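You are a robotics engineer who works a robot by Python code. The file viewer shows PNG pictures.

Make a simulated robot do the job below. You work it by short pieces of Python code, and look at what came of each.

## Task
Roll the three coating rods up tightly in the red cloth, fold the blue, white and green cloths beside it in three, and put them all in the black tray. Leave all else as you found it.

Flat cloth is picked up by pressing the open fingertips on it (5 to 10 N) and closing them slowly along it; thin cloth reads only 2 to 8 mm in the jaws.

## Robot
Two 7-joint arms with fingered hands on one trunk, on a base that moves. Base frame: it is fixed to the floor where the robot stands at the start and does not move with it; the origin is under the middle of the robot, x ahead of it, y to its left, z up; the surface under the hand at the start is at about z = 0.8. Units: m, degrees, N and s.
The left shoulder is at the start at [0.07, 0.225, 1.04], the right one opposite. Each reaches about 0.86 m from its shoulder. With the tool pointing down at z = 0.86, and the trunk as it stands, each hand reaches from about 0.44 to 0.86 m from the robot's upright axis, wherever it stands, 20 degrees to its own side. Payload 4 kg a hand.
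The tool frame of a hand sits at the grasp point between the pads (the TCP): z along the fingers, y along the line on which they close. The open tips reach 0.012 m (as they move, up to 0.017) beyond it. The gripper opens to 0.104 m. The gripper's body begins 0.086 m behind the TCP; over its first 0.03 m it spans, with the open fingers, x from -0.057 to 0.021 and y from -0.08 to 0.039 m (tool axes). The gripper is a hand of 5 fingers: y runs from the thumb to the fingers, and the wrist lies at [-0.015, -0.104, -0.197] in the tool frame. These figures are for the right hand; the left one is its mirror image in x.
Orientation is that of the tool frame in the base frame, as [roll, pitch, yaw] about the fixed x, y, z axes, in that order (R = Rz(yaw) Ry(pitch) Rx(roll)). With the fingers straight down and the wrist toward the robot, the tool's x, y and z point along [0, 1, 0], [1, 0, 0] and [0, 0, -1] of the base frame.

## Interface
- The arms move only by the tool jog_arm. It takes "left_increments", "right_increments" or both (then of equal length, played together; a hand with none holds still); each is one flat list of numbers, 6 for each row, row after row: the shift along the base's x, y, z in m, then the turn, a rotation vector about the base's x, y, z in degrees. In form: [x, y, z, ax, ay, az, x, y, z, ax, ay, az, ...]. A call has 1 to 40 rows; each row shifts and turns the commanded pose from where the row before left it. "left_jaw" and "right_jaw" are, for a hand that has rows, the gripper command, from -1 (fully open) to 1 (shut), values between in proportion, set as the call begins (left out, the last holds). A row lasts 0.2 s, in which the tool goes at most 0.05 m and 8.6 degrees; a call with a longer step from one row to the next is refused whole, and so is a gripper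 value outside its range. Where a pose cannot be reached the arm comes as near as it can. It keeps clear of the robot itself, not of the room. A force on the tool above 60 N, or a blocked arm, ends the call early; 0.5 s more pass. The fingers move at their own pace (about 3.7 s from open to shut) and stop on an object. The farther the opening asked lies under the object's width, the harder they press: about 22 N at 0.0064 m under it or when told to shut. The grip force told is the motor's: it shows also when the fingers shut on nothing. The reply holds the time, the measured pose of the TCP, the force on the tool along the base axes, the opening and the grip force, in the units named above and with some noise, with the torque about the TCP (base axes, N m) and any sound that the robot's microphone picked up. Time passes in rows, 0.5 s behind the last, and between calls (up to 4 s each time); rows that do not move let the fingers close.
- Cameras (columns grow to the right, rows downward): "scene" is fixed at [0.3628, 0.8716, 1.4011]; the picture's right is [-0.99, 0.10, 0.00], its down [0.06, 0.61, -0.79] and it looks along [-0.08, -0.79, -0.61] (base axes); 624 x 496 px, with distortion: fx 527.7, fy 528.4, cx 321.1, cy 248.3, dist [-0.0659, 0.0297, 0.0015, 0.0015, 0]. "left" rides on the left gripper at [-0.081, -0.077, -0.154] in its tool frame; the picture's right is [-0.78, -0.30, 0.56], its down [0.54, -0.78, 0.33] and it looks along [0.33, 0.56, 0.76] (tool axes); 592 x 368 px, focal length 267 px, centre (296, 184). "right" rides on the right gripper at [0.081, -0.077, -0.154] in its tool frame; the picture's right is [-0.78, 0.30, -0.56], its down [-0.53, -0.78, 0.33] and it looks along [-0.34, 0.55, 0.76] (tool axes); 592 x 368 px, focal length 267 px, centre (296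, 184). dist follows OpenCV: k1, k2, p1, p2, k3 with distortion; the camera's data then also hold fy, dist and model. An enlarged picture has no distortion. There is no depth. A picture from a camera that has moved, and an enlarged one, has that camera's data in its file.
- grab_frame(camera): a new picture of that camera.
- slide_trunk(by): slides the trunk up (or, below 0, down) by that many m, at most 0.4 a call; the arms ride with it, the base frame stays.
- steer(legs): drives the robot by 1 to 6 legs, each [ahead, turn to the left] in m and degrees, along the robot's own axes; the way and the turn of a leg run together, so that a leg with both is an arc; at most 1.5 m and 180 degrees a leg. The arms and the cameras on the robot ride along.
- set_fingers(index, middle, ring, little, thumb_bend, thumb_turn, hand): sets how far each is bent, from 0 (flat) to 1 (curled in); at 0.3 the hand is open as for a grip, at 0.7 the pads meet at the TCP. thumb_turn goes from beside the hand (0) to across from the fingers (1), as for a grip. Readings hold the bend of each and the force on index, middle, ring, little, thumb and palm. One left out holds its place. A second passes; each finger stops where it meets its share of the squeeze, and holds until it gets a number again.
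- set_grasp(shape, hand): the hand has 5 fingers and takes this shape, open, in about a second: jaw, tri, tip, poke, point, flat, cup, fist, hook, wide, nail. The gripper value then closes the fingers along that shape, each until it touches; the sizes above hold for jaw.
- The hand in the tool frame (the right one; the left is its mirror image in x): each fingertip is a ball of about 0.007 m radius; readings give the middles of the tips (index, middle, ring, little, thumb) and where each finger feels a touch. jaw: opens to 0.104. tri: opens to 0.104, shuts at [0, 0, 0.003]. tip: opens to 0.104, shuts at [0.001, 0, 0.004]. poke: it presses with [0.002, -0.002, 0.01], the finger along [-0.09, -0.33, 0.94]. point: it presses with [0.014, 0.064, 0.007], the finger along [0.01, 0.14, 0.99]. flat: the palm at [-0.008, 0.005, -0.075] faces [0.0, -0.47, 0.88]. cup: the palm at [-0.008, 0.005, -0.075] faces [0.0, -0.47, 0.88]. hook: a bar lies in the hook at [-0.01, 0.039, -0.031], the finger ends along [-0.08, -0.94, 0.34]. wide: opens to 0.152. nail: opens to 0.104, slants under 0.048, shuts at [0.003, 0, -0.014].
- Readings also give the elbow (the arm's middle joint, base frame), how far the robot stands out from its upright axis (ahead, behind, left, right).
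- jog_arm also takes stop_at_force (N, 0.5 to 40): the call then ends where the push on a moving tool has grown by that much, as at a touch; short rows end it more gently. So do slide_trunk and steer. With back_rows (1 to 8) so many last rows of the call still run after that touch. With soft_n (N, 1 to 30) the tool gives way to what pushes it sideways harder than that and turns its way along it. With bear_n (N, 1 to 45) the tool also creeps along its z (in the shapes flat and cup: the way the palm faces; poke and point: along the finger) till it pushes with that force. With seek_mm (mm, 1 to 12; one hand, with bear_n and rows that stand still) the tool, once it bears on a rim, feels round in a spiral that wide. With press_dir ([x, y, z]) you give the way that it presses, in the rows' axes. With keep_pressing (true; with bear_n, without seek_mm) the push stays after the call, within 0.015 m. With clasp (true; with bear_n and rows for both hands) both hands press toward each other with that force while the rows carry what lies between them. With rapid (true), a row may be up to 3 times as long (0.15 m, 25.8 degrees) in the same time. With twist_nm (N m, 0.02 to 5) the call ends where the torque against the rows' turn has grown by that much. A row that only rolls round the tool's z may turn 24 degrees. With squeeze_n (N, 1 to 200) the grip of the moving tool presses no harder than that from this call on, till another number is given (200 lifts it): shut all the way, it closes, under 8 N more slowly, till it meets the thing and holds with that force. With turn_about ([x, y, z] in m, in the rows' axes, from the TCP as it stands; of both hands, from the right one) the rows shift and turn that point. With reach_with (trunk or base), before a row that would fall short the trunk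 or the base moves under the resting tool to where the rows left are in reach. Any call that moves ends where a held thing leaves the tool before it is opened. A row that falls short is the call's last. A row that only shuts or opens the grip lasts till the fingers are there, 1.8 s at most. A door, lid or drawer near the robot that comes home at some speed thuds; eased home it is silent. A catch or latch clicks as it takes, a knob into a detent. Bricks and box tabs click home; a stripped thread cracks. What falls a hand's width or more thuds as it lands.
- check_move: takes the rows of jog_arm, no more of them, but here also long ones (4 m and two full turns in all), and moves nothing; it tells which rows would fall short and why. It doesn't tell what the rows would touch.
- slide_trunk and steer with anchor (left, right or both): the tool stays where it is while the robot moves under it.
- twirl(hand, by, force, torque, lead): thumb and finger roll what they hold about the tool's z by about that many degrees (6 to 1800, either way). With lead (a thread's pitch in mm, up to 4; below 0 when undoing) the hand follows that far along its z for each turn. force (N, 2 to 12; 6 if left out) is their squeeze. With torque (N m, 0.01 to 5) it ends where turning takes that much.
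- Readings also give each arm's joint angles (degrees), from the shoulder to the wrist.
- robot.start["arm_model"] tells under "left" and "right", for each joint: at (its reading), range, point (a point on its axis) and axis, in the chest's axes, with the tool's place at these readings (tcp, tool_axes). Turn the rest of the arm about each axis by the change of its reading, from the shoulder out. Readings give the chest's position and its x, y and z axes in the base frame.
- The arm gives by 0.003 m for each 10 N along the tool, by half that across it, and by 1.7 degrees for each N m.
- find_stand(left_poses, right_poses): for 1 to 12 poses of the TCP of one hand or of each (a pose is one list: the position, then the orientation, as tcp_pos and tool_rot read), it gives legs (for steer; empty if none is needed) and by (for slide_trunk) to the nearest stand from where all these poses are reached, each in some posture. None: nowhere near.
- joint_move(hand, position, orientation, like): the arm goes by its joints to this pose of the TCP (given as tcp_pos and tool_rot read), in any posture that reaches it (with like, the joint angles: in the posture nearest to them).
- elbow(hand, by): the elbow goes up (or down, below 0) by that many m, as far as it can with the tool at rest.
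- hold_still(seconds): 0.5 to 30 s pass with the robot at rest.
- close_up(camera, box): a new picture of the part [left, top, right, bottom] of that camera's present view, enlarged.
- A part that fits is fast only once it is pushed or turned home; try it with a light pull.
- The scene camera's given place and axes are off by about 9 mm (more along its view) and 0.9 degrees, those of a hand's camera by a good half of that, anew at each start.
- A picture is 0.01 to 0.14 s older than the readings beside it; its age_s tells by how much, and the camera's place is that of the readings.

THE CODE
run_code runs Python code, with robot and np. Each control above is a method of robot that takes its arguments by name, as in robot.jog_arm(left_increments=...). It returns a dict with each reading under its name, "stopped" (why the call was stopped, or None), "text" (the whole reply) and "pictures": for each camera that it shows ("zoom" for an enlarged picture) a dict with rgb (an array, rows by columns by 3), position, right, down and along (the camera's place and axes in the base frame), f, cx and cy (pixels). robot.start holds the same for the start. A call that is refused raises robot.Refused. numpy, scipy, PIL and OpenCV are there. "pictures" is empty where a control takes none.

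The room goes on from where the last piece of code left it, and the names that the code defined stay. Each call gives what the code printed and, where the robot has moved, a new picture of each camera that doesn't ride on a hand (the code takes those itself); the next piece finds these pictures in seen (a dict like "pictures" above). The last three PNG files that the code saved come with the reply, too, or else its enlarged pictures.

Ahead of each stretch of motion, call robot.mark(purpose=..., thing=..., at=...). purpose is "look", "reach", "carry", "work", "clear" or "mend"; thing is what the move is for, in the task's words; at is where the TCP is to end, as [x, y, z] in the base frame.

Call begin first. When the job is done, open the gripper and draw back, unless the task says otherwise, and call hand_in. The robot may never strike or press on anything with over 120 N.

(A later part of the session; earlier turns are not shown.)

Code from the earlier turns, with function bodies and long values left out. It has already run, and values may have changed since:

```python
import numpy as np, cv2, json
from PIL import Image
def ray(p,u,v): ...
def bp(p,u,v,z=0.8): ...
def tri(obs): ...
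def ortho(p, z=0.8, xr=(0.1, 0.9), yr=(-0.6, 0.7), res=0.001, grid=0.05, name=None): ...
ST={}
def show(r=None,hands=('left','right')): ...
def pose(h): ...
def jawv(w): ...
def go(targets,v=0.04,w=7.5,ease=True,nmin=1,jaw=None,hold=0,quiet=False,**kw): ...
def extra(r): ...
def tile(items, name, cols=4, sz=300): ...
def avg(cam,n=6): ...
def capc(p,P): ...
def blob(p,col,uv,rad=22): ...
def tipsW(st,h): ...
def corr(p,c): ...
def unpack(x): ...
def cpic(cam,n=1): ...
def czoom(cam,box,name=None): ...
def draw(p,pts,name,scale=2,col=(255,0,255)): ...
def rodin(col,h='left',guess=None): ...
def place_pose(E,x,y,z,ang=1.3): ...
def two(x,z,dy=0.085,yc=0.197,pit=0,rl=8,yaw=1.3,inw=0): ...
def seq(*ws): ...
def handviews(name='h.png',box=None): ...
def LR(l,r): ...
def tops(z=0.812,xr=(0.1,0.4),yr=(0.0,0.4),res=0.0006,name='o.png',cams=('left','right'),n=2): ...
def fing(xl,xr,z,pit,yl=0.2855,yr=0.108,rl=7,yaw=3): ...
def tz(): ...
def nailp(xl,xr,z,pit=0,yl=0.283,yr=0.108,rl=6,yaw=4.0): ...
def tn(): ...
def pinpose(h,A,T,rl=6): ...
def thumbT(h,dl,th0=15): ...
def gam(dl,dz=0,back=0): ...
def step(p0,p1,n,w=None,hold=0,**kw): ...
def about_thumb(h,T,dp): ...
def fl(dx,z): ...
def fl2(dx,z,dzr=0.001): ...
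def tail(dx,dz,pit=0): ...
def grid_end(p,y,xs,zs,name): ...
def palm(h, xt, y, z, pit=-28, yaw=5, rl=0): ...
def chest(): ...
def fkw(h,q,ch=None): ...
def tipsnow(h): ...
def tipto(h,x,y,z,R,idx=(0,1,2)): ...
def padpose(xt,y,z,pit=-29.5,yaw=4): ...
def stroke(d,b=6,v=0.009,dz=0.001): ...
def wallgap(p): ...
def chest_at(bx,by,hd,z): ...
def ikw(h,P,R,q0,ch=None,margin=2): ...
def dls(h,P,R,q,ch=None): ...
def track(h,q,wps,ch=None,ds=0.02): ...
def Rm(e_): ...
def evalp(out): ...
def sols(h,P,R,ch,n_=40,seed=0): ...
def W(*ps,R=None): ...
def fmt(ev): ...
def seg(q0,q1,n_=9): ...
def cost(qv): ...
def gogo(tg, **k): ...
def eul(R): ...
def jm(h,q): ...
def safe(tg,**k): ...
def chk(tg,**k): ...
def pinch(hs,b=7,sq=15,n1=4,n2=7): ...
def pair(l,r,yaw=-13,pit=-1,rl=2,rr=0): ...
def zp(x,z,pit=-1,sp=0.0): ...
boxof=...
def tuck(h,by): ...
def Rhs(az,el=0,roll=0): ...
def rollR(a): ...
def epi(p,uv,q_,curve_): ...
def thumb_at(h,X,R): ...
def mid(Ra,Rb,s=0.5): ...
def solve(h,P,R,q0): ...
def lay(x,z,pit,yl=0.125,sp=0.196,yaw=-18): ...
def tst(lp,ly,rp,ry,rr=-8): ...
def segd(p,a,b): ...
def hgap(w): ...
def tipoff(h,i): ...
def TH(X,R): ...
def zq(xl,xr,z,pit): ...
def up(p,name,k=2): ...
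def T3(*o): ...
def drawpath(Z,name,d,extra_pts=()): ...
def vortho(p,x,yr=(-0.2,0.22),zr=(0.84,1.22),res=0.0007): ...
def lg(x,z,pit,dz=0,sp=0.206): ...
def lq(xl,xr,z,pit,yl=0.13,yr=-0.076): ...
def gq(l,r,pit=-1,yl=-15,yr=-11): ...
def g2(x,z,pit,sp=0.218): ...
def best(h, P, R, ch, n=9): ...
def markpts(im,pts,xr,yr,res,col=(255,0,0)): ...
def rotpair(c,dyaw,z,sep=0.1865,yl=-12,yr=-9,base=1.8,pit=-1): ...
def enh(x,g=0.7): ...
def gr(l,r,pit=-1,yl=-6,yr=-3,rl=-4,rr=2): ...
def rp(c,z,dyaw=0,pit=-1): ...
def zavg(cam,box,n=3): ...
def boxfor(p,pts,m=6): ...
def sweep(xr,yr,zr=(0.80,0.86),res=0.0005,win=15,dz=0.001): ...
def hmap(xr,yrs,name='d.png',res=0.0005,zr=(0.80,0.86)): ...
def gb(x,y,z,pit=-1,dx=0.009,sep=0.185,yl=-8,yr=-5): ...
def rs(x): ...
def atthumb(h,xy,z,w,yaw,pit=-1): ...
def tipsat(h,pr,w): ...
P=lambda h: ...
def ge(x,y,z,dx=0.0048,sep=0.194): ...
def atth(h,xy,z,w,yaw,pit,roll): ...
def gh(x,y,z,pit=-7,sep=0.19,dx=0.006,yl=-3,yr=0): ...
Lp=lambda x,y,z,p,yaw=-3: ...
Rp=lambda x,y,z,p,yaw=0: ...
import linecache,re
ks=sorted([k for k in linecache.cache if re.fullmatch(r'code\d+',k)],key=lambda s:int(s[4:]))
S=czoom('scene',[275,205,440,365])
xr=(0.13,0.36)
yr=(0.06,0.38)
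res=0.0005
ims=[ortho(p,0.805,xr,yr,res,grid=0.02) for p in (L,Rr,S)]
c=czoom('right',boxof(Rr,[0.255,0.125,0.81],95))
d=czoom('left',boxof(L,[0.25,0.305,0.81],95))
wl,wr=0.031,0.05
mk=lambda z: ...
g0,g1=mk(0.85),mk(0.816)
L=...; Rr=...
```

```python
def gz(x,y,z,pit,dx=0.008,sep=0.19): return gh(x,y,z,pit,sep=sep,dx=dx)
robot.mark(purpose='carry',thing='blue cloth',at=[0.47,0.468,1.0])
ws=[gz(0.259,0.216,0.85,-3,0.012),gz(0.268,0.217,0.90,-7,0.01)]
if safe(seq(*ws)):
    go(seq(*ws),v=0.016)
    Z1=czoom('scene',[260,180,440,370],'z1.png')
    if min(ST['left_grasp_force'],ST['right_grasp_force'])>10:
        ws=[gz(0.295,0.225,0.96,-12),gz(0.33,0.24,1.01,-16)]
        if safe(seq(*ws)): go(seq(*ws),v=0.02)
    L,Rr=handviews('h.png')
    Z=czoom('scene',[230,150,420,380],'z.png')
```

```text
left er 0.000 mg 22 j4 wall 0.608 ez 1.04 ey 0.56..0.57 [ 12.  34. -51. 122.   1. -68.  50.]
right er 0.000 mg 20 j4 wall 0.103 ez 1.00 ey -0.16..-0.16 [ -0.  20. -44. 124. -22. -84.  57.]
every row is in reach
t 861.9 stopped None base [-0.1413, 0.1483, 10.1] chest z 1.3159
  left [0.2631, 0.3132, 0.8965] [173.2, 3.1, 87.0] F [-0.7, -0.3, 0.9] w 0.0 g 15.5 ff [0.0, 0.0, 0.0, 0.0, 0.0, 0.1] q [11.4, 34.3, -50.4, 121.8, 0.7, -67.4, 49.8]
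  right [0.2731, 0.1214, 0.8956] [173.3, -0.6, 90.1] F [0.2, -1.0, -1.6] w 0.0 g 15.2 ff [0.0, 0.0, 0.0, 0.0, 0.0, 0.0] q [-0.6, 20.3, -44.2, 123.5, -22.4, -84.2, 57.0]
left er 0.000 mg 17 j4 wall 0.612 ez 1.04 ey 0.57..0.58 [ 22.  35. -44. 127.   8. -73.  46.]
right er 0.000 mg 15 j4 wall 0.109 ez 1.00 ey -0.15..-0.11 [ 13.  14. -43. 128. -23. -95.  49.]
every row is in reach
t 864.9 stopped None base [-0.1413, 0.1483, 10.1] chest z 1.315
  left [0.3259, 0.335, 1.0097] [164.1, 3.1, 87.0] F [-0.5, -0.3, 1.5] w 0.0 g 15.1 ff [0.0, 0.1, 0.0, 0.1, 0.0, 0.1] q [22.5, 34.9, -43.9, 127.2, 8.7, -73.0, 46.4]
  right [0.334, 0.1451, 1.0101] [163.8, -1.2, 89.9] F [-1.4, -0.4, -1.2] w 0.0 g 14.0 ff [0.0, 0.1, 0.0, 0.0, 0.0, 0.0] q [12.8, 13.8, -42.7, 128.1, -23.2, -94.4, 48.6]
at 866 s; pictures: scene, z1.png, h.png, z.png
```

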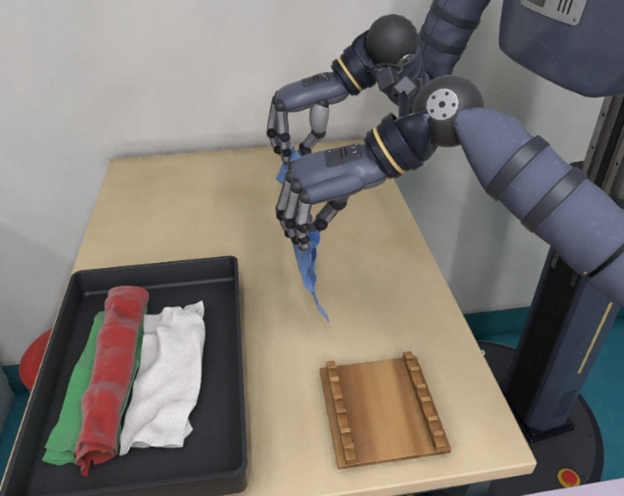

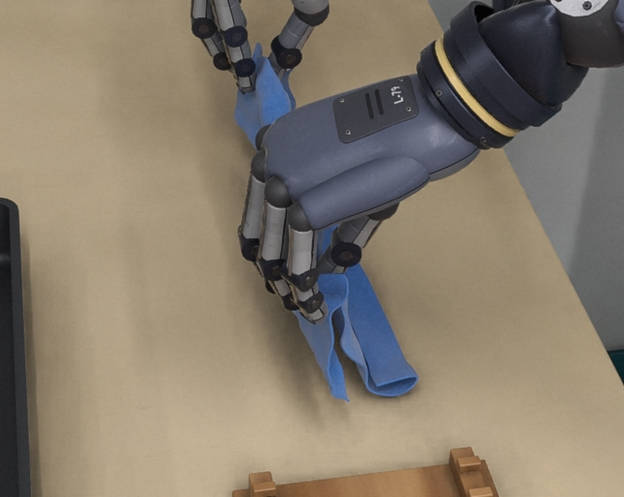

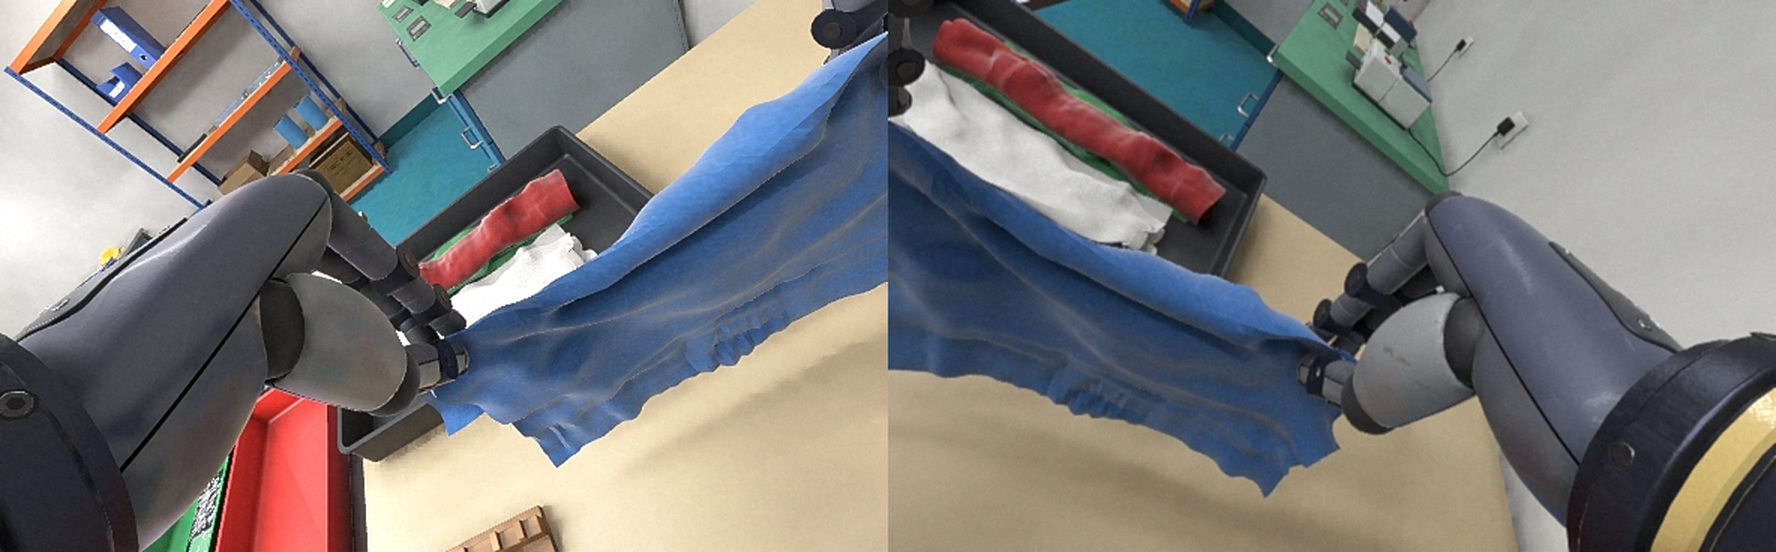

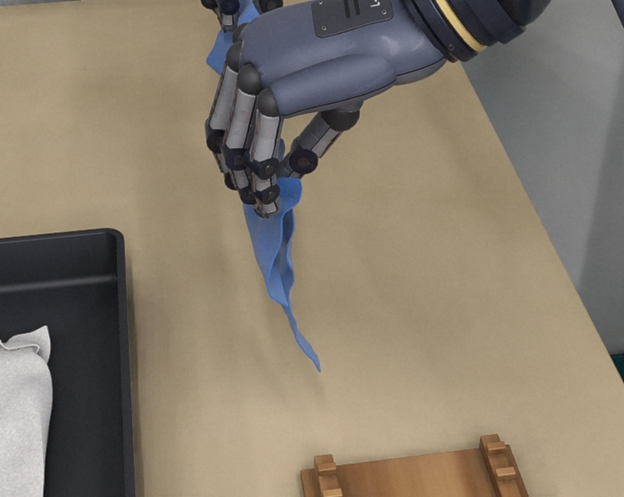

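```python
X,er=tri([(Z,320,372),(L,557/1.5,467/1.5)]);print('BL',X.round(3),np.round(er,4),(X-pose('left')[0]).round(3))
for y in (0.355,0.365,0.375):
    d=ray(Z,287,307);t=(y-Z['position'][1])/d[1];print('flap',y,(Z['position']+t*d-pose('left')[0]).round(3))
for (u,v),nm in (((1266-888,497),'BR'),((1095-888,415),'mid'),((1000-888,378),'midL')):
    d=ray(Rr,u/1.5,v/1.5)
    for z in (0.845,0.86,0.875):
        t=(z-Rr['position'][2])/d[2];print(nm,(Rr['position']+t*d).round(3))
X,er=tri([(L,720/1.5,366/1.5),(Rr,(1072-888)/1.5,411/1.5)]);print('mid',X.round(3),er)
a=vortho(L,0.315,(0.08,0.40),(0.80,1.04),0.0005);b=vortho(Rr,0.315,(0.08,0.40),(0.80,1.04),0.0005)
Image.fromarray(np.hstack([a,b])).save('o.png')
S=czoom('scene',[40,270,260,496]);ortho(S,0.815,(0.40,0.69),(0.18,0.56),0.0005,grid=0.02,name='o2.png');
```

```text
BL [0.302 0.351 0.862] [0.0084 0.0084] [-0.024  0.016 -0.147]
flap 0.355 [-0.011  0.02  -0.089]
flap 0.365 [-0.01  0.03 -0.08]
flap 0.375 [-0.009  0.04  -0.071]
BR [0.319 0.078 0.845]
BR [0.314 0.085 0.86 ]
BR [0.308 0.092 0.875]
mid [0.326 0.212 0.845]
mid [0.32  0.213 0.86 ]
mid [0.314 0.213 0.875]
midL [0.325 0.27  0.845]
midL [0.319 0.268 0.86 ]
midL [0.313 0.265 0.875]
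mid [0.329 0.226 0.838] [0.003289330211574775, 0.003289330211574946]
at 866 s; pictures: o.png, o2.png
```

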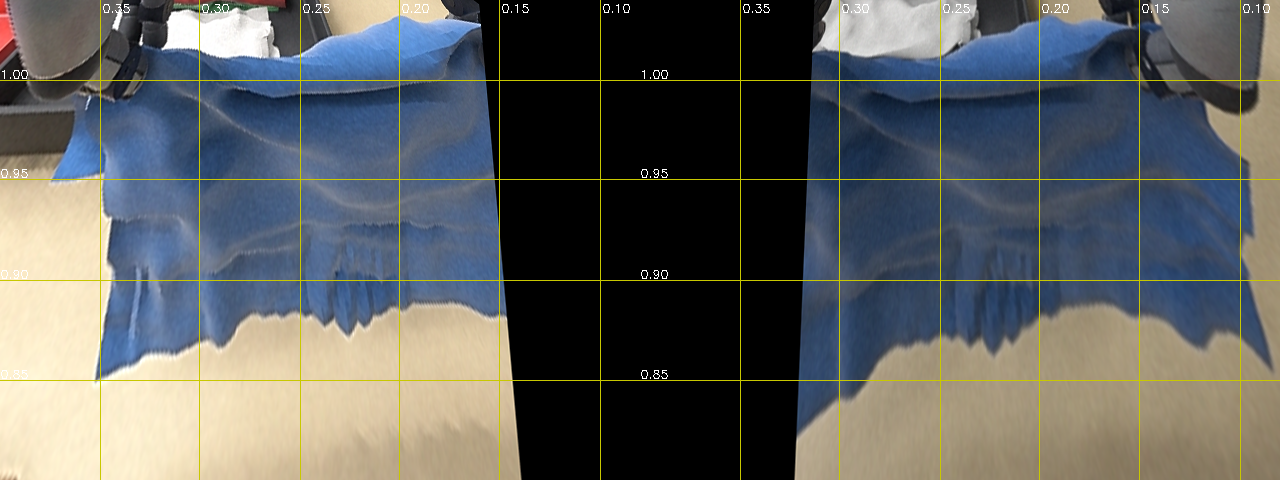

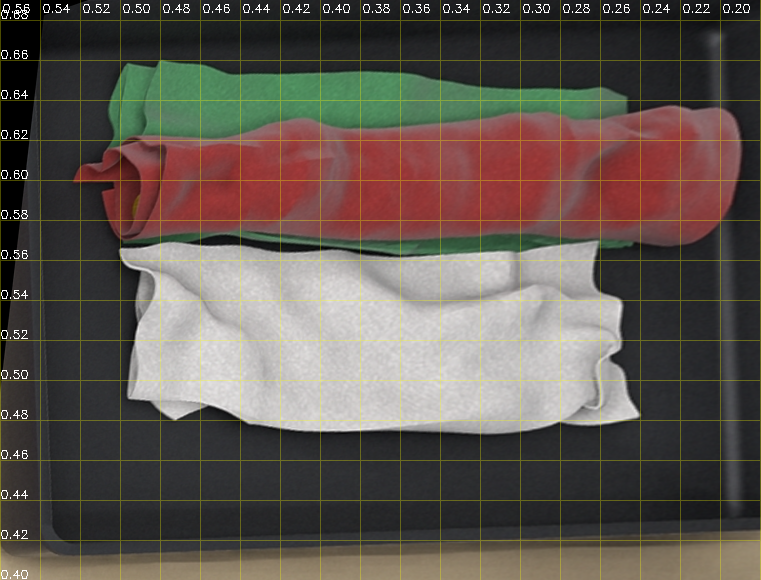

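```python
import inspect
show(ST) if False else None
```

```text
at 866 s; pictures: none, as the robot has not moved
```

```python
S=cpic('scene');Image.fromarray(S['rgb']).resize((1248,992),Image.LANCZOS).save('s.png')
L,Rr=handviews('h.png')
show()
```

```text
t 864.9 stopped None base [-0.1413, 0.1483, 10.1] chest z 1.315
  left [0.3259, 0.335, 1.0097] [164.1, 3.1, 87.0] F [-0.5, -0.3, 1.5] w 0.0 g 15.1 ff [0.0, 0.1, 0.0, 0.1, 0.0, 0.1] q [22.5, 34.9, -43.9, 127.2, 8.7, -73.0, 46.4]
  right [0.334, 0.1451, 1.0101] [163.8, -1.2, 89.9] F [-1.4, -0.4, -1.2] w 0.0 g 14.0 ff [0.0, 0.1, 0.0, 0.0, 0.0, 0.0] q [12.8, 13.8, -42.7, 128.1, -23.2, -94.4, 48.6]
at 866 s; pictures: s.png, h.png
```

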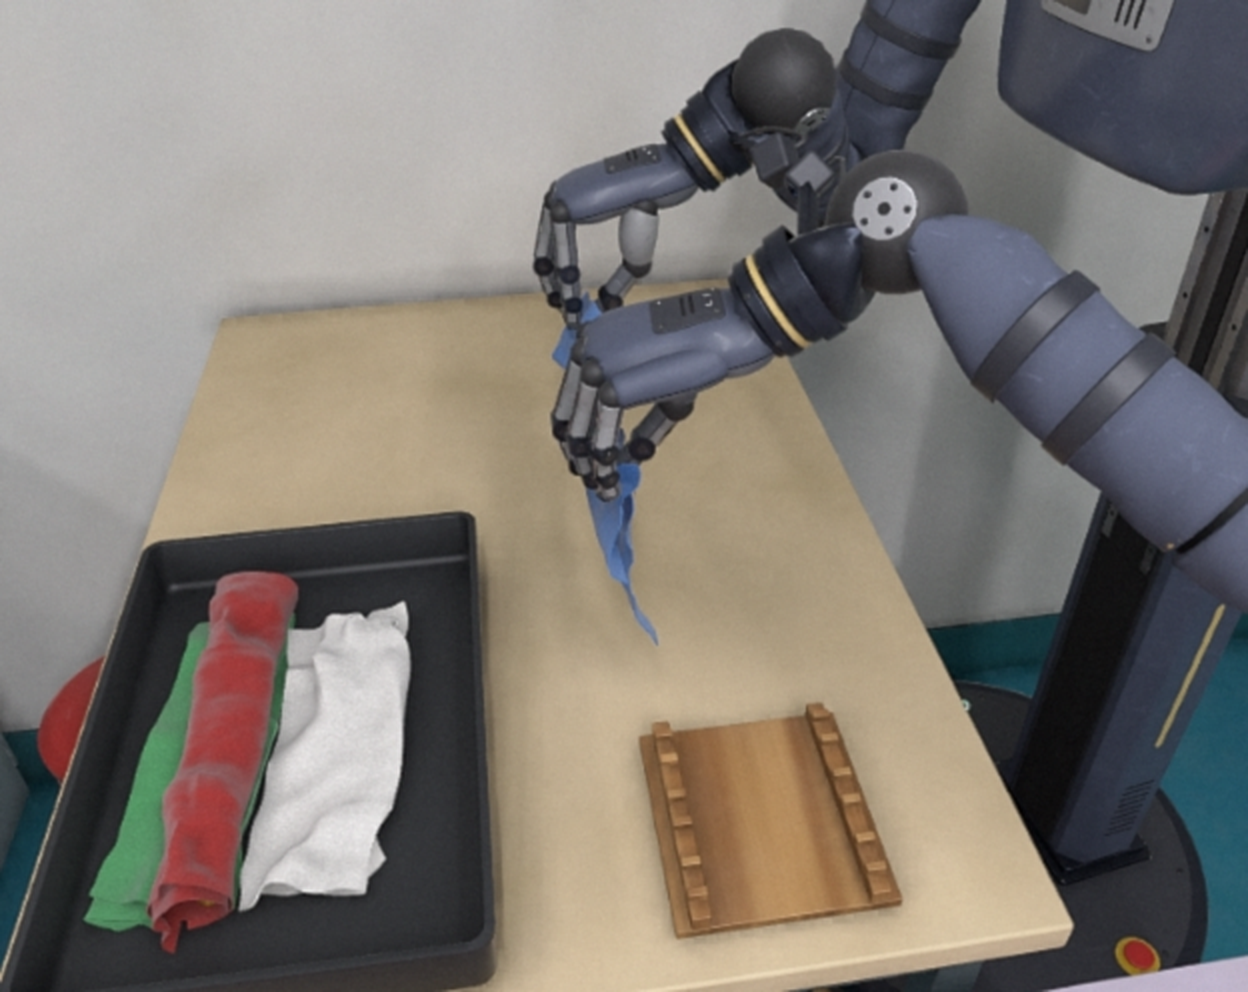

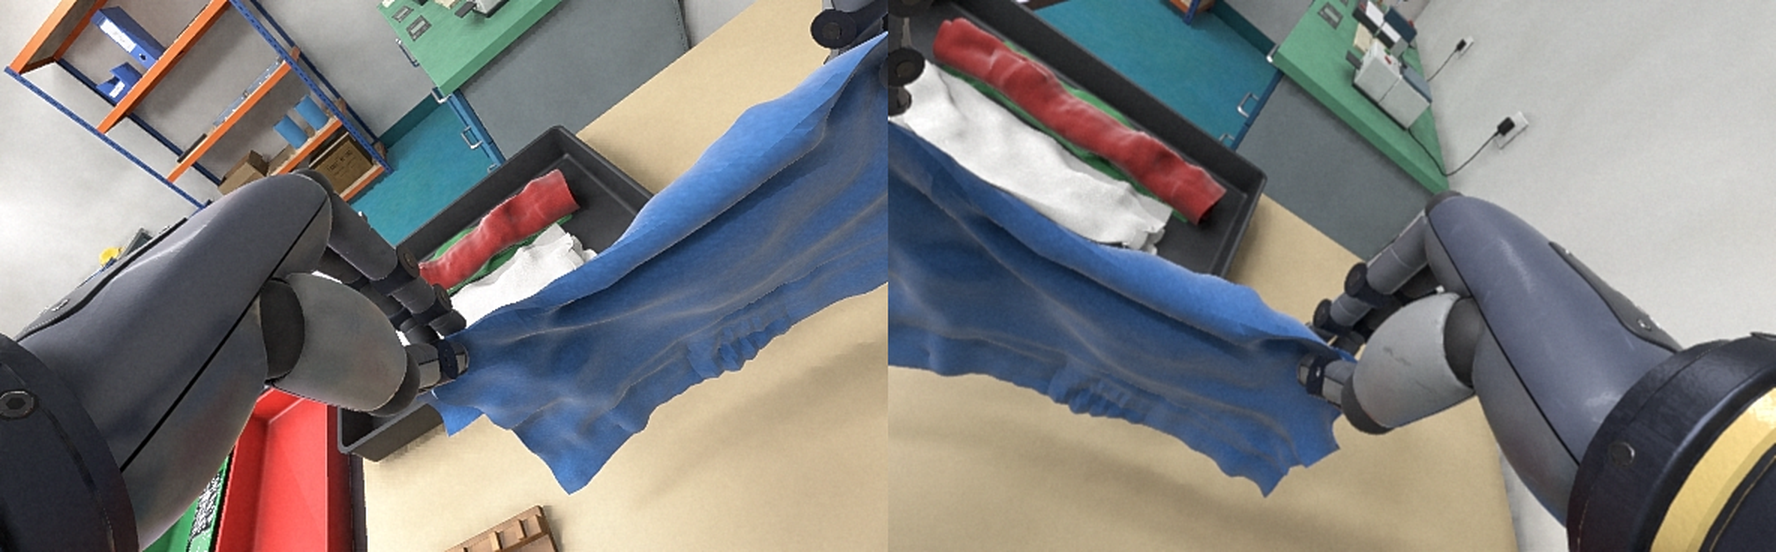

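```python
tg=seq(gz(0.375,0.29,1.04,-16),gz(0.455,0.365,1.04,-16),gz(0.483,0.38,1.025,-15),gz(0.487,0.38,0.998,-15))
ok=safe(tg);print(ok,hgap(gz(0.487,0.38,0.998,-15)))
if ok:
    robot.mark(purpose='carry',thing='blue cloth',at=[0.487,0.38,0.998])
    gogo(tg,v=[0.022,0.022,0.014,0.01],hold=2)
    L,Rr=handviews('h.png')
    z=czoom('scene',[30,130,350,496],'z.png')
```

```text
left er 0.000 mg 18 j4 wall 0.619 ez 1.07 ey 0.59..0.61 [ 40.  36. -39.  88.  35. -51.  23.]
right er 0.000 mg 16 j2 wall 0.167 ez 1.00 ey -0.09..0.03 [ 37.  -6. -41.  80. -20. -79.  52.]
every row is in reach
True [0.013 0.082 0.08 ]
t 869.8 stopped None base [-0.1413, 0.1483, 10.1] chest z 1.3154
  left [0.4829, 0.4757, 0.9977] [164.9, 2.8, 86.9] F [0.4, 0.2, 2.0] w 0.0 g 15.5 ff [0.0, 0.1, 0.0, 0.0, 0.1, 0.0] q [39.7, 36.1, -39.5, 88.5, 35.0, -50.6, 22.8]
  right [0.4911, 0.2857, 0.9968] [165.1, -1.3, 89.7] F [0.2, 0.7, 1.2] w 0.0 g 15.2 ff [0.0, 0.1, 0.0, 0.0, 0.1, 0.0] q [42.5, -1.4, -49.7, 79.3, -12.8, -80.5, 59.9]
at 871 s; pictures: scene, h.png, z.png
```

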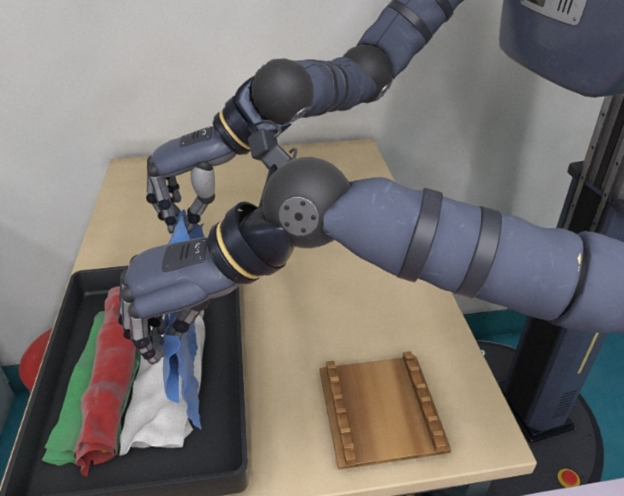

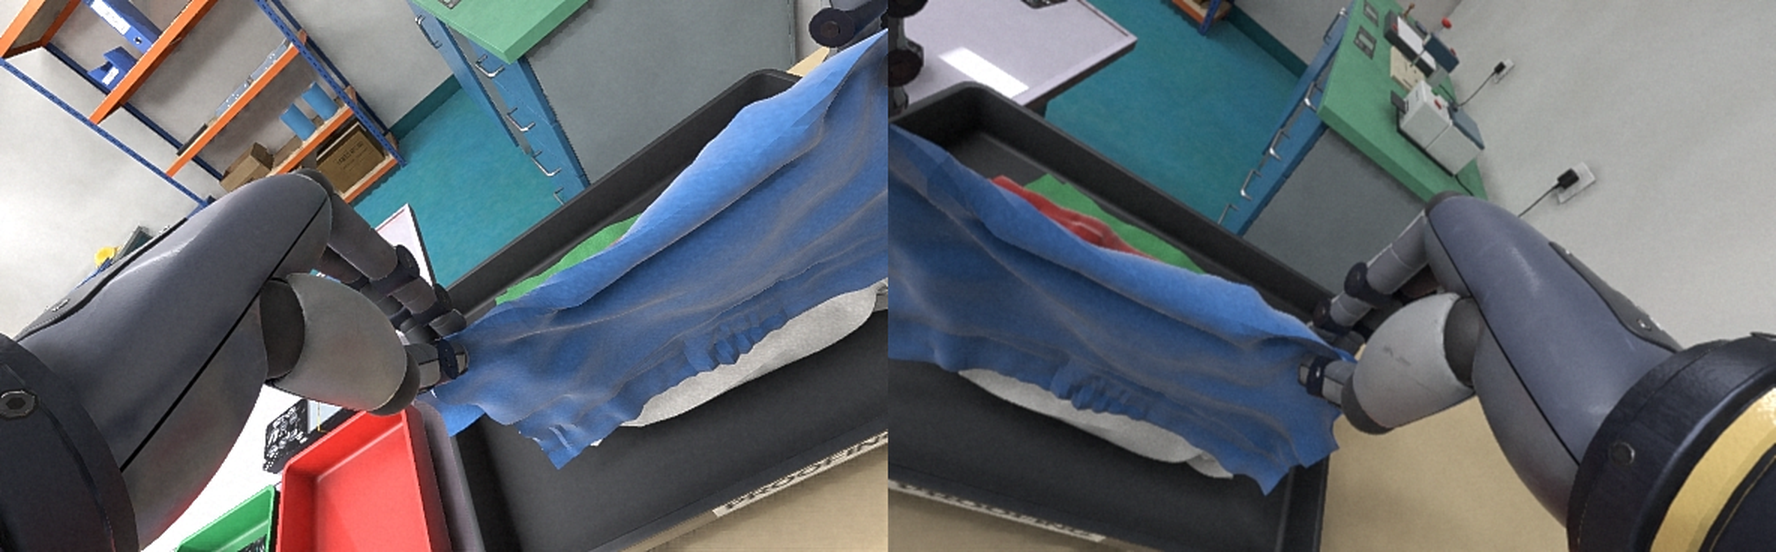

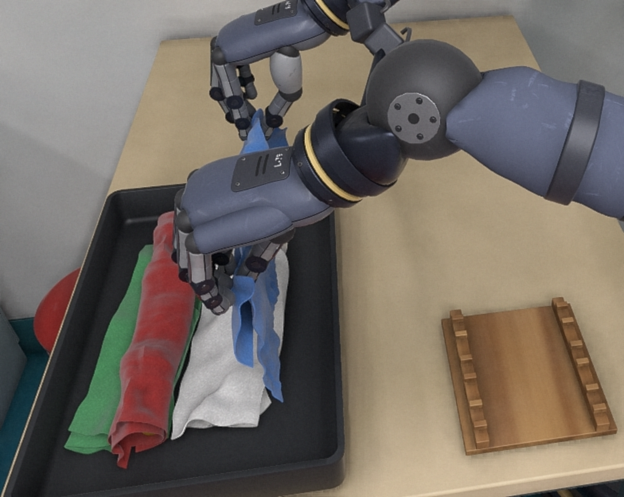

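```python
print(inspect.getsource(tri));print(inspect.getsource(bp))
S=cpic('scene')
try:
    print('left corner',tri([(L,(372,312)),(z,(281,402))]))
except Exception as e: print(e)
for nm,a,b in (('pucker',(735/1.5,365/1.5),((1098-888)/1.5,415/1.5)),):
    try: print(nm,tri([(L,a),(Rr,b)]))
    except Exception as e: print(e)
for zz in (0.83,0.84,0.85): print(zz,bp(Rr,((1267-888)/1.5,495/1.5),zz))
```

```text
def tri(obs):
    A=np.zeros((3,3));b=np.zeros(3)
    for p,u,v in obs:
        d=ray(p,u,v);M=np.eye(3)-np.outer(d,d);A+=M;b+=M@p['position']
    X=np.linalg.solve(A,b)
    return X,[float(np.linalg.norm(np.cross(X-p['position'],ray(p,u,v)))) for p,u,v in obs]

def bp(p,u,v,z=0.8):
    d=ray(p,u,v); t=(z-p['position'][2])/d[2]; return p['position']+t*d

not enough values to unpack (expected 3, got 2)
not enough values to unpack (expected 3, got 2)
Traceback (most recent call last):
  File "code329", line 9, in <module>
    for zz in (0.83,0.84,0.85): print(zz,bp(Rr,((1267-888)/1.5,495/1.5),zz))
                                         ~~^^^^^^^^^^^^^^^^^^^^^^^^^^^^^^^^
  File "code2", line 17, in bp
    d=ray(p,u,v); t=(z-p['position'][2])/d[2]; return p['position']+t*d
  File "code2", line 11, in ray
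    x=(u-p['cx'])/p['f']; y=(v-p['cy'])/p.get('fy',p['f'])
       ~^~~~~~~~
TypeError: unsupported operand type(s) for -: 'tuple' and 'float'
at 871 s; pictures: none, as the robot has not moved
```

```python
print('left corner',tri([(L,372,312),(z,281,402)]))
print('pucker',tri([(L,735/1.5,365/1.5),(Rr,(1098-888)/1.5,415/1.5)]))
for zz in (0.83,0.84,0.85): print(zz,bp(Rr,(1267-888)/1.5,495/1.5,zz), bp(Rr,(1337-888)/1.5,450/1.5,zz+0.07))
print('flap corner',tri([(L,450/1.5,435/1.5),(z,253,366)]))
```

```text
left corner (array([0.46655415, 0.49198224, 0.84209404]), [0.0007780510313963154, 0.000778051031396197])
pucker (array([0.51058162, 0.34925902, 0.75488415]), [0.0012277109288838938, 0.0012277109288838838])
0.83 [0.47478241 0.21725115 0.83      ] [0.4940653  0.20653998 0.9       ]
0.84 [0.47131331 0.22209154 0.84      ] [0.48870605 0.21331509 0.91      ]
0.85 [0.46784422 0.22693193 0.85      ] [0.48334679 0.22009021 0.92      ]
flap corner (array([0.47342198, 0.51767376, 0.93208398]), [0.0008759189222489997, 0.0008759189222491113])
at 871 s; pictures: none, as the robot has not moved
```

```python
tg=seq(gz(0.490,0.38,0.982,-15),gz(0.512,0.38,0.956,-14),gz(0.554,0.38,0.913,-13))
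ok=safe(tg);print(ok,hgap(gz(0.554,0.38,0.913,-13)))
if ok:
    robot.mark(purpose='work',thing='blue cloth',at=[0.554,0.38,0.913])
    gogo(tg,v=0.011,hold=1)
    L,Rr=handviews('h.png')
    z=czoom('scene',[10,200,290,496],'z.png')
```

```text
left er 0.000 mg 46 j2 wall 0.620 ez 1.11 ey 0.54..0.59 [ 47.  23. -45.  57.  40. -36.  10.]
right er 0.000 mg 17 j2 wall 0.174 ez 1.08 ey 0.00..0.04 [ 48.  -6. -49.  49. -12. -59.  63.]
every row is in reach
True [0.013 0.082 0.08 ]
t 873.8 stopped None base [-0.1413, 0.1483, 10.1] chest z 1.315
  left [0.55, 0.4746, 0.9132] [166.6, 2.9, 87.0] F [0.4, 0.1, 1.8] w 0.0 g 15.1 ff [0.1, 0.0, 0.0, 0.1, 0.0, 0.1] q [46.5, 23.1, -44.2, 57.6, 39.6, -36.2, 10.0]
  right [0.5583, 0.2851, 0.9134] [166.7, -0.8, 90.2] F [-0.5, 0.8, 1.1] w 0.0 g 15.7 ff [0.0, 0.1, 0.0, 0.1, 0.0, 0.1] q [53.2, -2.6, -63.4, 49.5, -1.8, -59.7, 71.3]
at 874 s; pictures: scene, h.png, z.png
```

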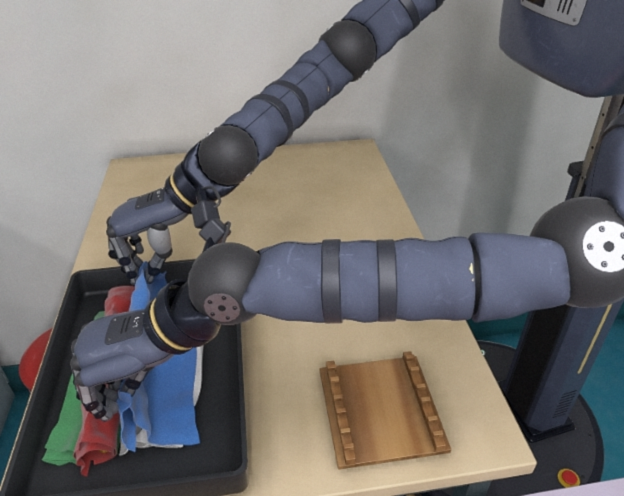

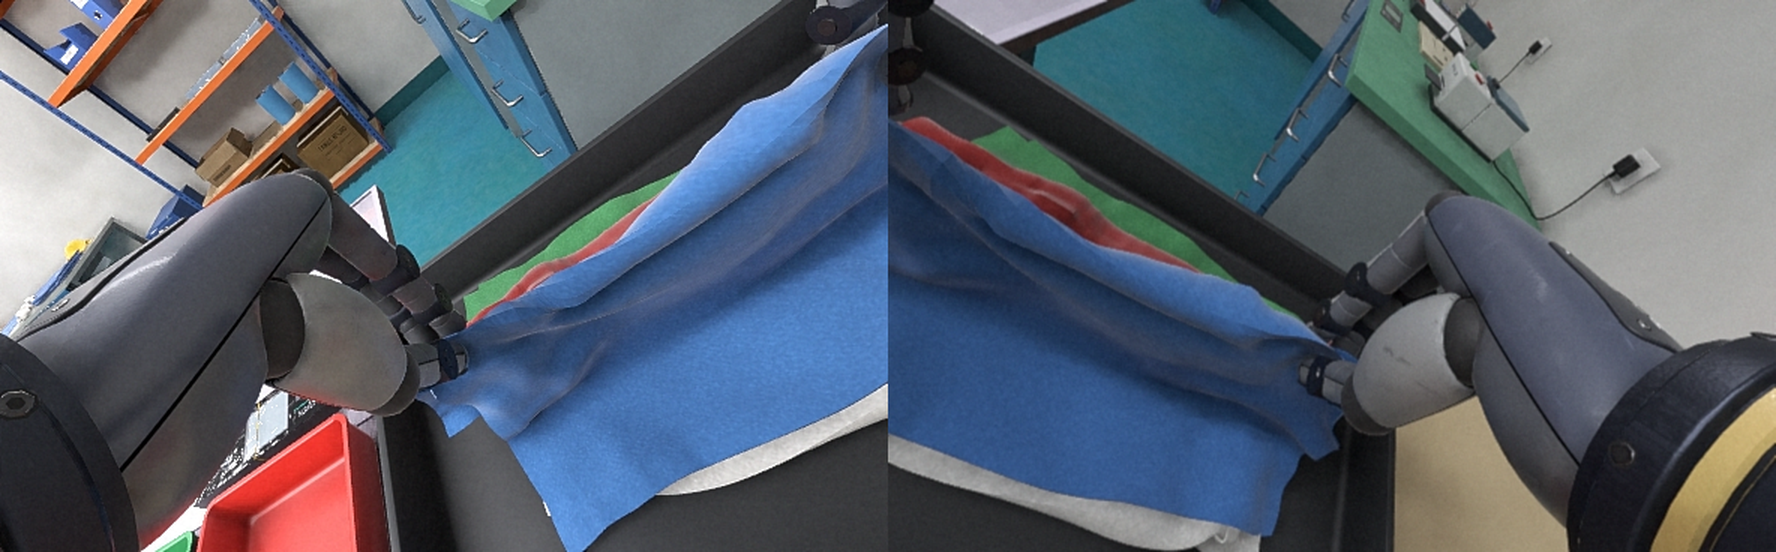

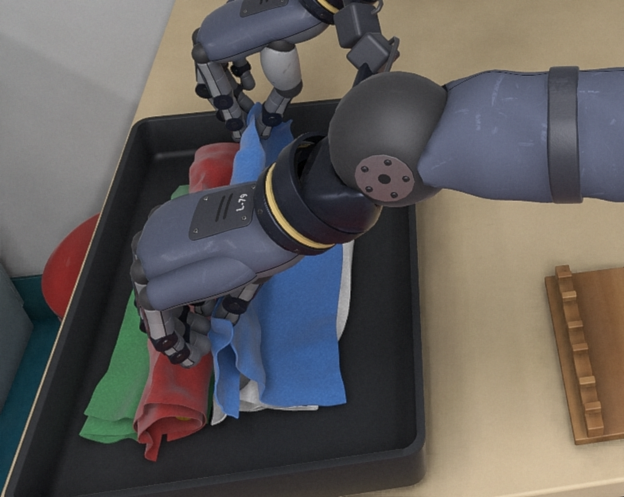

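```python
print('left near corner',tri([(L,570/1.5,556/1.5),(z,346,403)]))
print('left rise',tri([(L,508/1.5,441/1.5),(z,264,398)]))
print('flap corner',tri([(L,449/1.5,436/1.5),(z,238,417)]))
for zz in (0.815,0.825): print(zz,'R corner',bp(Rr,(1273-888)/1.5,536/1.5,zz),'R rise',bp(Rr,(1303-888)/1.5,457/1.5,zz),'mid edge',bp(Rr,(1000-888)/1.5,462/1.5,zz),bp(L,800/1.5,428/1.5,zz))
a=ortho(L,0.82,(0.42,0.66),(0.17,0.57),0.0006,0.02);b=ortho(Rr,0.82,(0.42,0.66),(0.17,0.57),0.0006,0.02)
Image.fromarray(np.hstack([a,b])).save('o.png')
```

```text
left near corner (array([0.47338825, 0.48848743, 0.80644708]), [0.001528751607927603, 0.0015287516079273645])
left rise (array([0.52832674, 0.49151965, 0.82901245]), [0.0014941260545119934, 0.0014941260545117])
flap corner (array([0.53796007, 0.51691635, 0.8483584 ]), [0.0011387816356408901, 0.0011387816356408192])
0.815 R corner [0.49779769 0.23778754 0.815     ] R rise [0.54541566 0.22938349 0.815     ] mid edge [0.48735839 0.3763704  0.815     ] [0.48398646 0.37012183 0.815     ]
0.825 R corner [0.49536582 0.2430967  0.825     ] R rise [0.54095128 0.23505135 0.825     ] mid edge [0.4853721  0.37576434 0.825     ] [0.48178605 0.37189297 0.825     ]
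at 874 s; pictures: o.png
```

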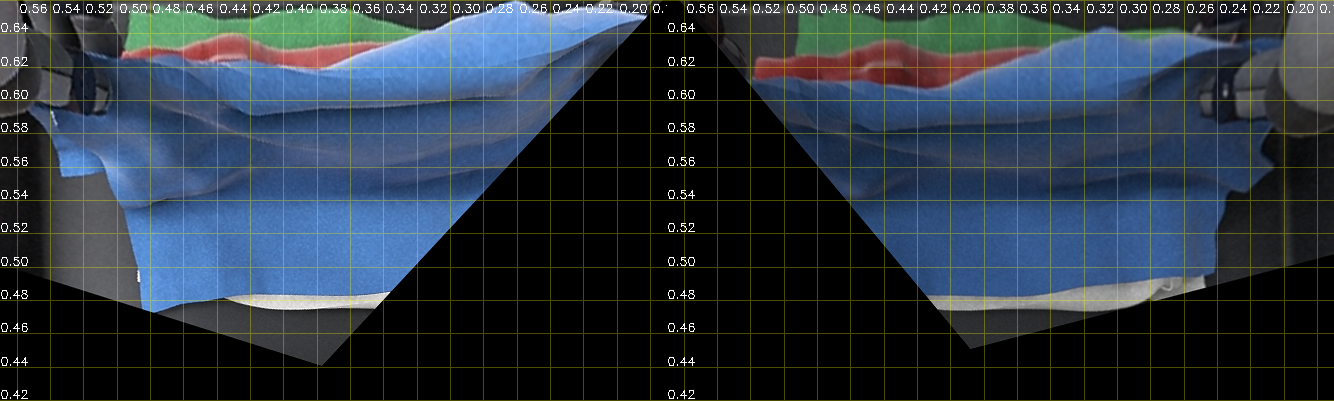

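```python
tg=seq(gz(0.569,0.38,0.898,-12,dx=0.012),gz(0.569,0.38,0.890,-11,dx=0.014),gz(0.541,0.38,0.886,-10,dx=0.016),gz(0.516,0.38,0.869,-11,dx=0.016))
ok=safe(tg);print(ok,[hgap({h:tg[h][i] for h in tg}) for i in range(4)])
if ok:
    robot.mark(purpose='work',thing='blue cloth',at=[0.516,0.38,0.869])
    gogo(tg,v=0.010,hold=1)
    L,Rr=handviews('h.png')
    z=czoom('scene',[10,200,290,496],'z.png')
```

```text
left er 0.000 mg 42 j2 wall 0.620 ez 1.09 ey 0.52..0.55 [ 40.  26. -45.  63.  37. -35.  13.]
right er 0.000 mg 15 j2 wall 0.174 ez 1.10 ey 0.02..0.05 [ 48.  -2. -65.  51.  -4. -60.  74.]
every row is in reach
True [array([0.014, 0.082, 0.08 ]), array([0.015, 0.082, 0.08 ]), array([0.016, 0.082, 0.08 ]), array([0.016, 0.082, 0.08 ])]
t 876.6 stopped None base [-0.1413, 0.1483, 10.1] chest z 1.3157
  left [0.5081, 0.4749, 0.8691] [169.4, 3.2, 87.1] F [0.2, 0.5, 0.7] w 0.0 g 15.2 ff [0.0, 0.0, 0.0, 0.0, 0.0, 0.0] q [40.0, 25.8, -44.2, 62.5, 37.4, -36.0, 12.8]
  right [0.5237, 0.2844, 0.8693] [169.4, -1.0, 90.1] F [0.7, 0.6, 1.0] w 0.0 g 15.1 ff [0.1, 0.1, 0.0, 0.0, 0.0, 0.0] q [54.4, -0.2, -78.1, 51.2, 6.4, -59.7, 81.6]
at 877 s; pictures: scene, h.png, z.png
```

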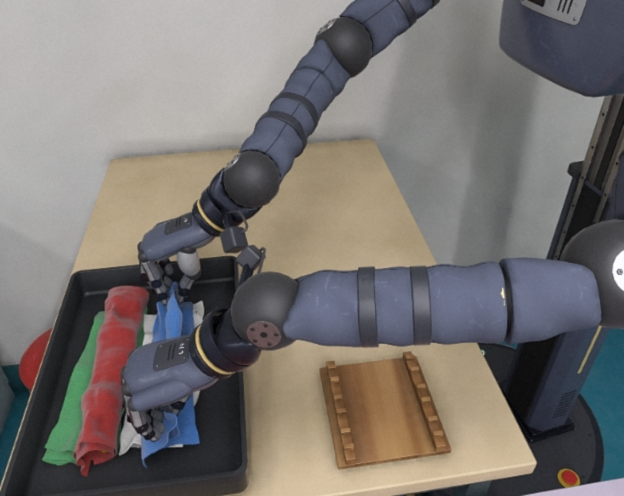

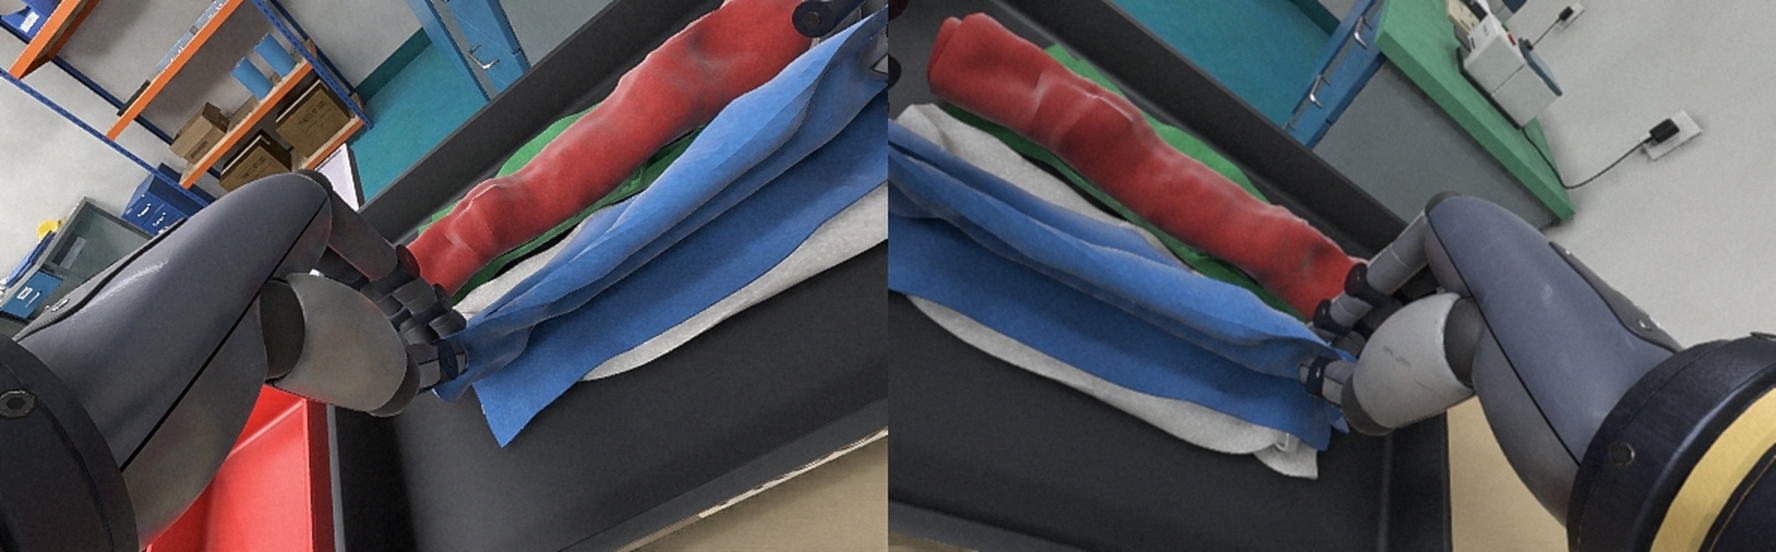

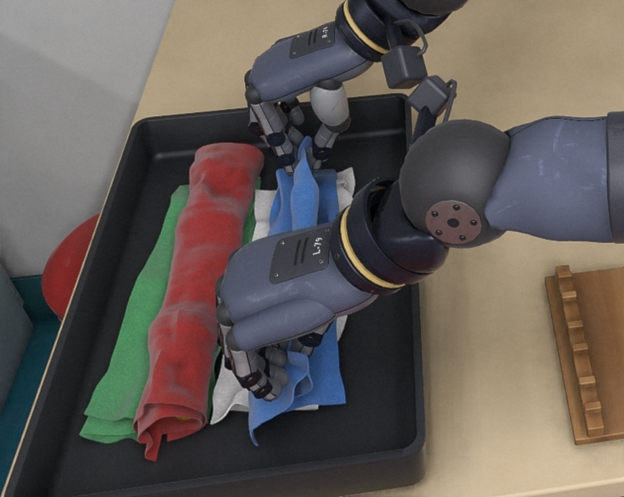

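```python
z1=czoom('scene',[100,270,230,480],'z1.png')
a=ortho(L,0.825,(0.42,0.66),(0.17,0.57),0.0006,0.02);b=ortho(Rr,0.825,(0.42,0.66),(0.17,0.57),0.0006,0.02)
Image.fromarray(np.hstack([a,b])).save('o.png')
zr=czoom('right',[0,40,330,330],'z2.png')
```

```text
at 877 s; pictures: z1.png, o.png, z2.png
```

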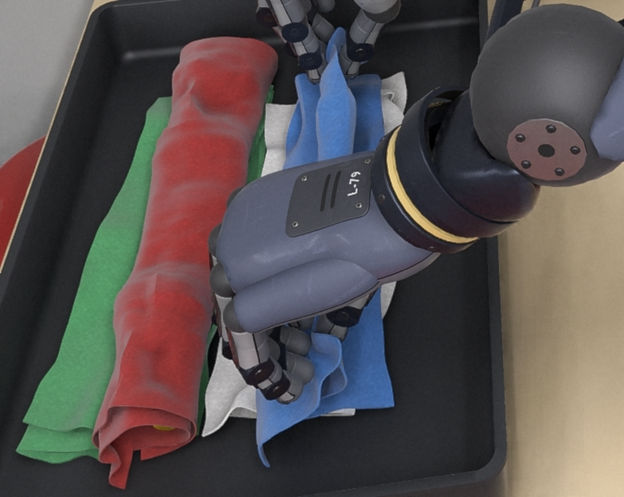

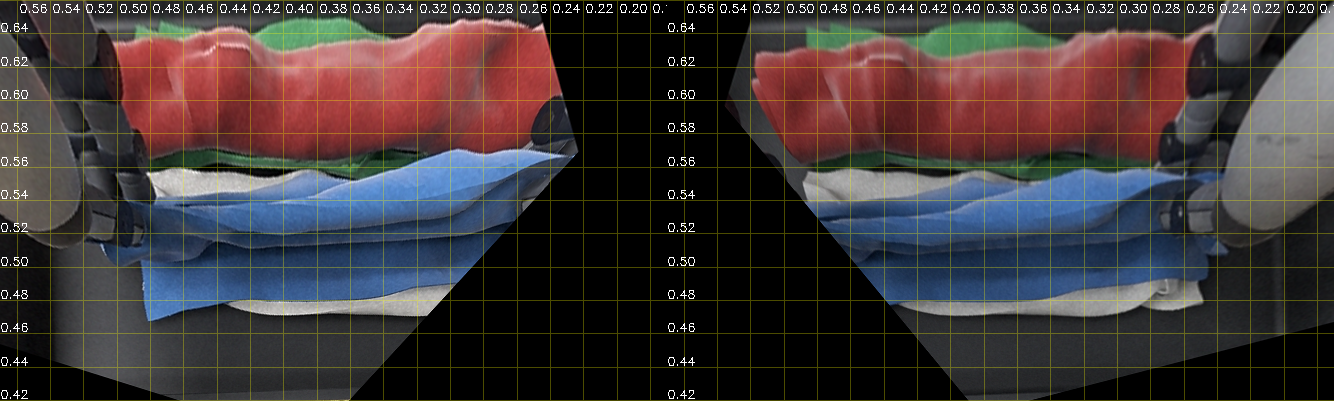

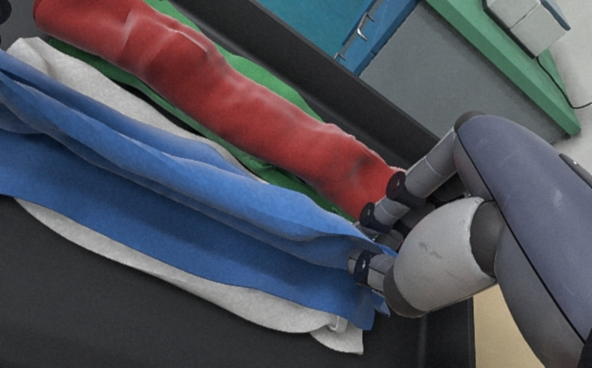

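```python
tg=seq(gz(0.499,0.38,0.854,-11,dx=0.016),gz(0.486,0.38,0.840,-11,dx=0.016))
ok=safe(tg);print(ok)
if ok:
    robot.mark(purpose='work',thing='blue cloth',at=[0.486,0.38,0.84])
    gogo(tg,v=0.009,hold=1)
    L,Rr=handviews('h.png')
    z1=czoom('scene',[100,270,260,480],'z1.png')
    a=ortho(L,0.825,(0.42,0.66),(0.17,0.57),0.0006,0.02);b=ortho(Rr,0.825,(0.42,0.66),(0.17,0.57),0.0006,0.02)
    Image.fromarray(np.hstack([a,b])).save('o.png')
```

```text
left er 0.000 mg 50 j2 wall 0.620 ez 1.08 ey 0.55..0.56 [ 34.  28. -44.  66.  34. -33.  15.]
right er 0.000 mg 23 j2 wall 0.174 ez 1.11 ey 0.00..0.01 [ 51.   0. -80.  54.   2. -61.  86.]
every row is in reach
True
t 878.3 stopped None base [-0.1413, 0.1483, 10.1] chest z 1.3157
  left [0.4777, 0.4752, 0.8402] [168.9, 2.7, 87.1] F [0.9, 0.7, 0.4] w 0.0 g 14.5 ff [0.0, 0.1, 0.0, 0.0, 0.0, 0.0] q [34.0, 27.7, -43.2, 66.8, 33.2, -33.3, 15.7]
  right [0.4942, 0.2851, 0.8397] [168.9, -0.9, 90.1] F [2.0, 0.5, 0.9] w 0.0 g 15.1 ff [0.0, 0.0, 0.0, 0.0, 0.1, 0.1] q [50.3, 0.3, -79.5, 53.8, 1.5, -60.9, 86.0]
at 878 s; pictures: scene, h.png, z1.png, o.png
```

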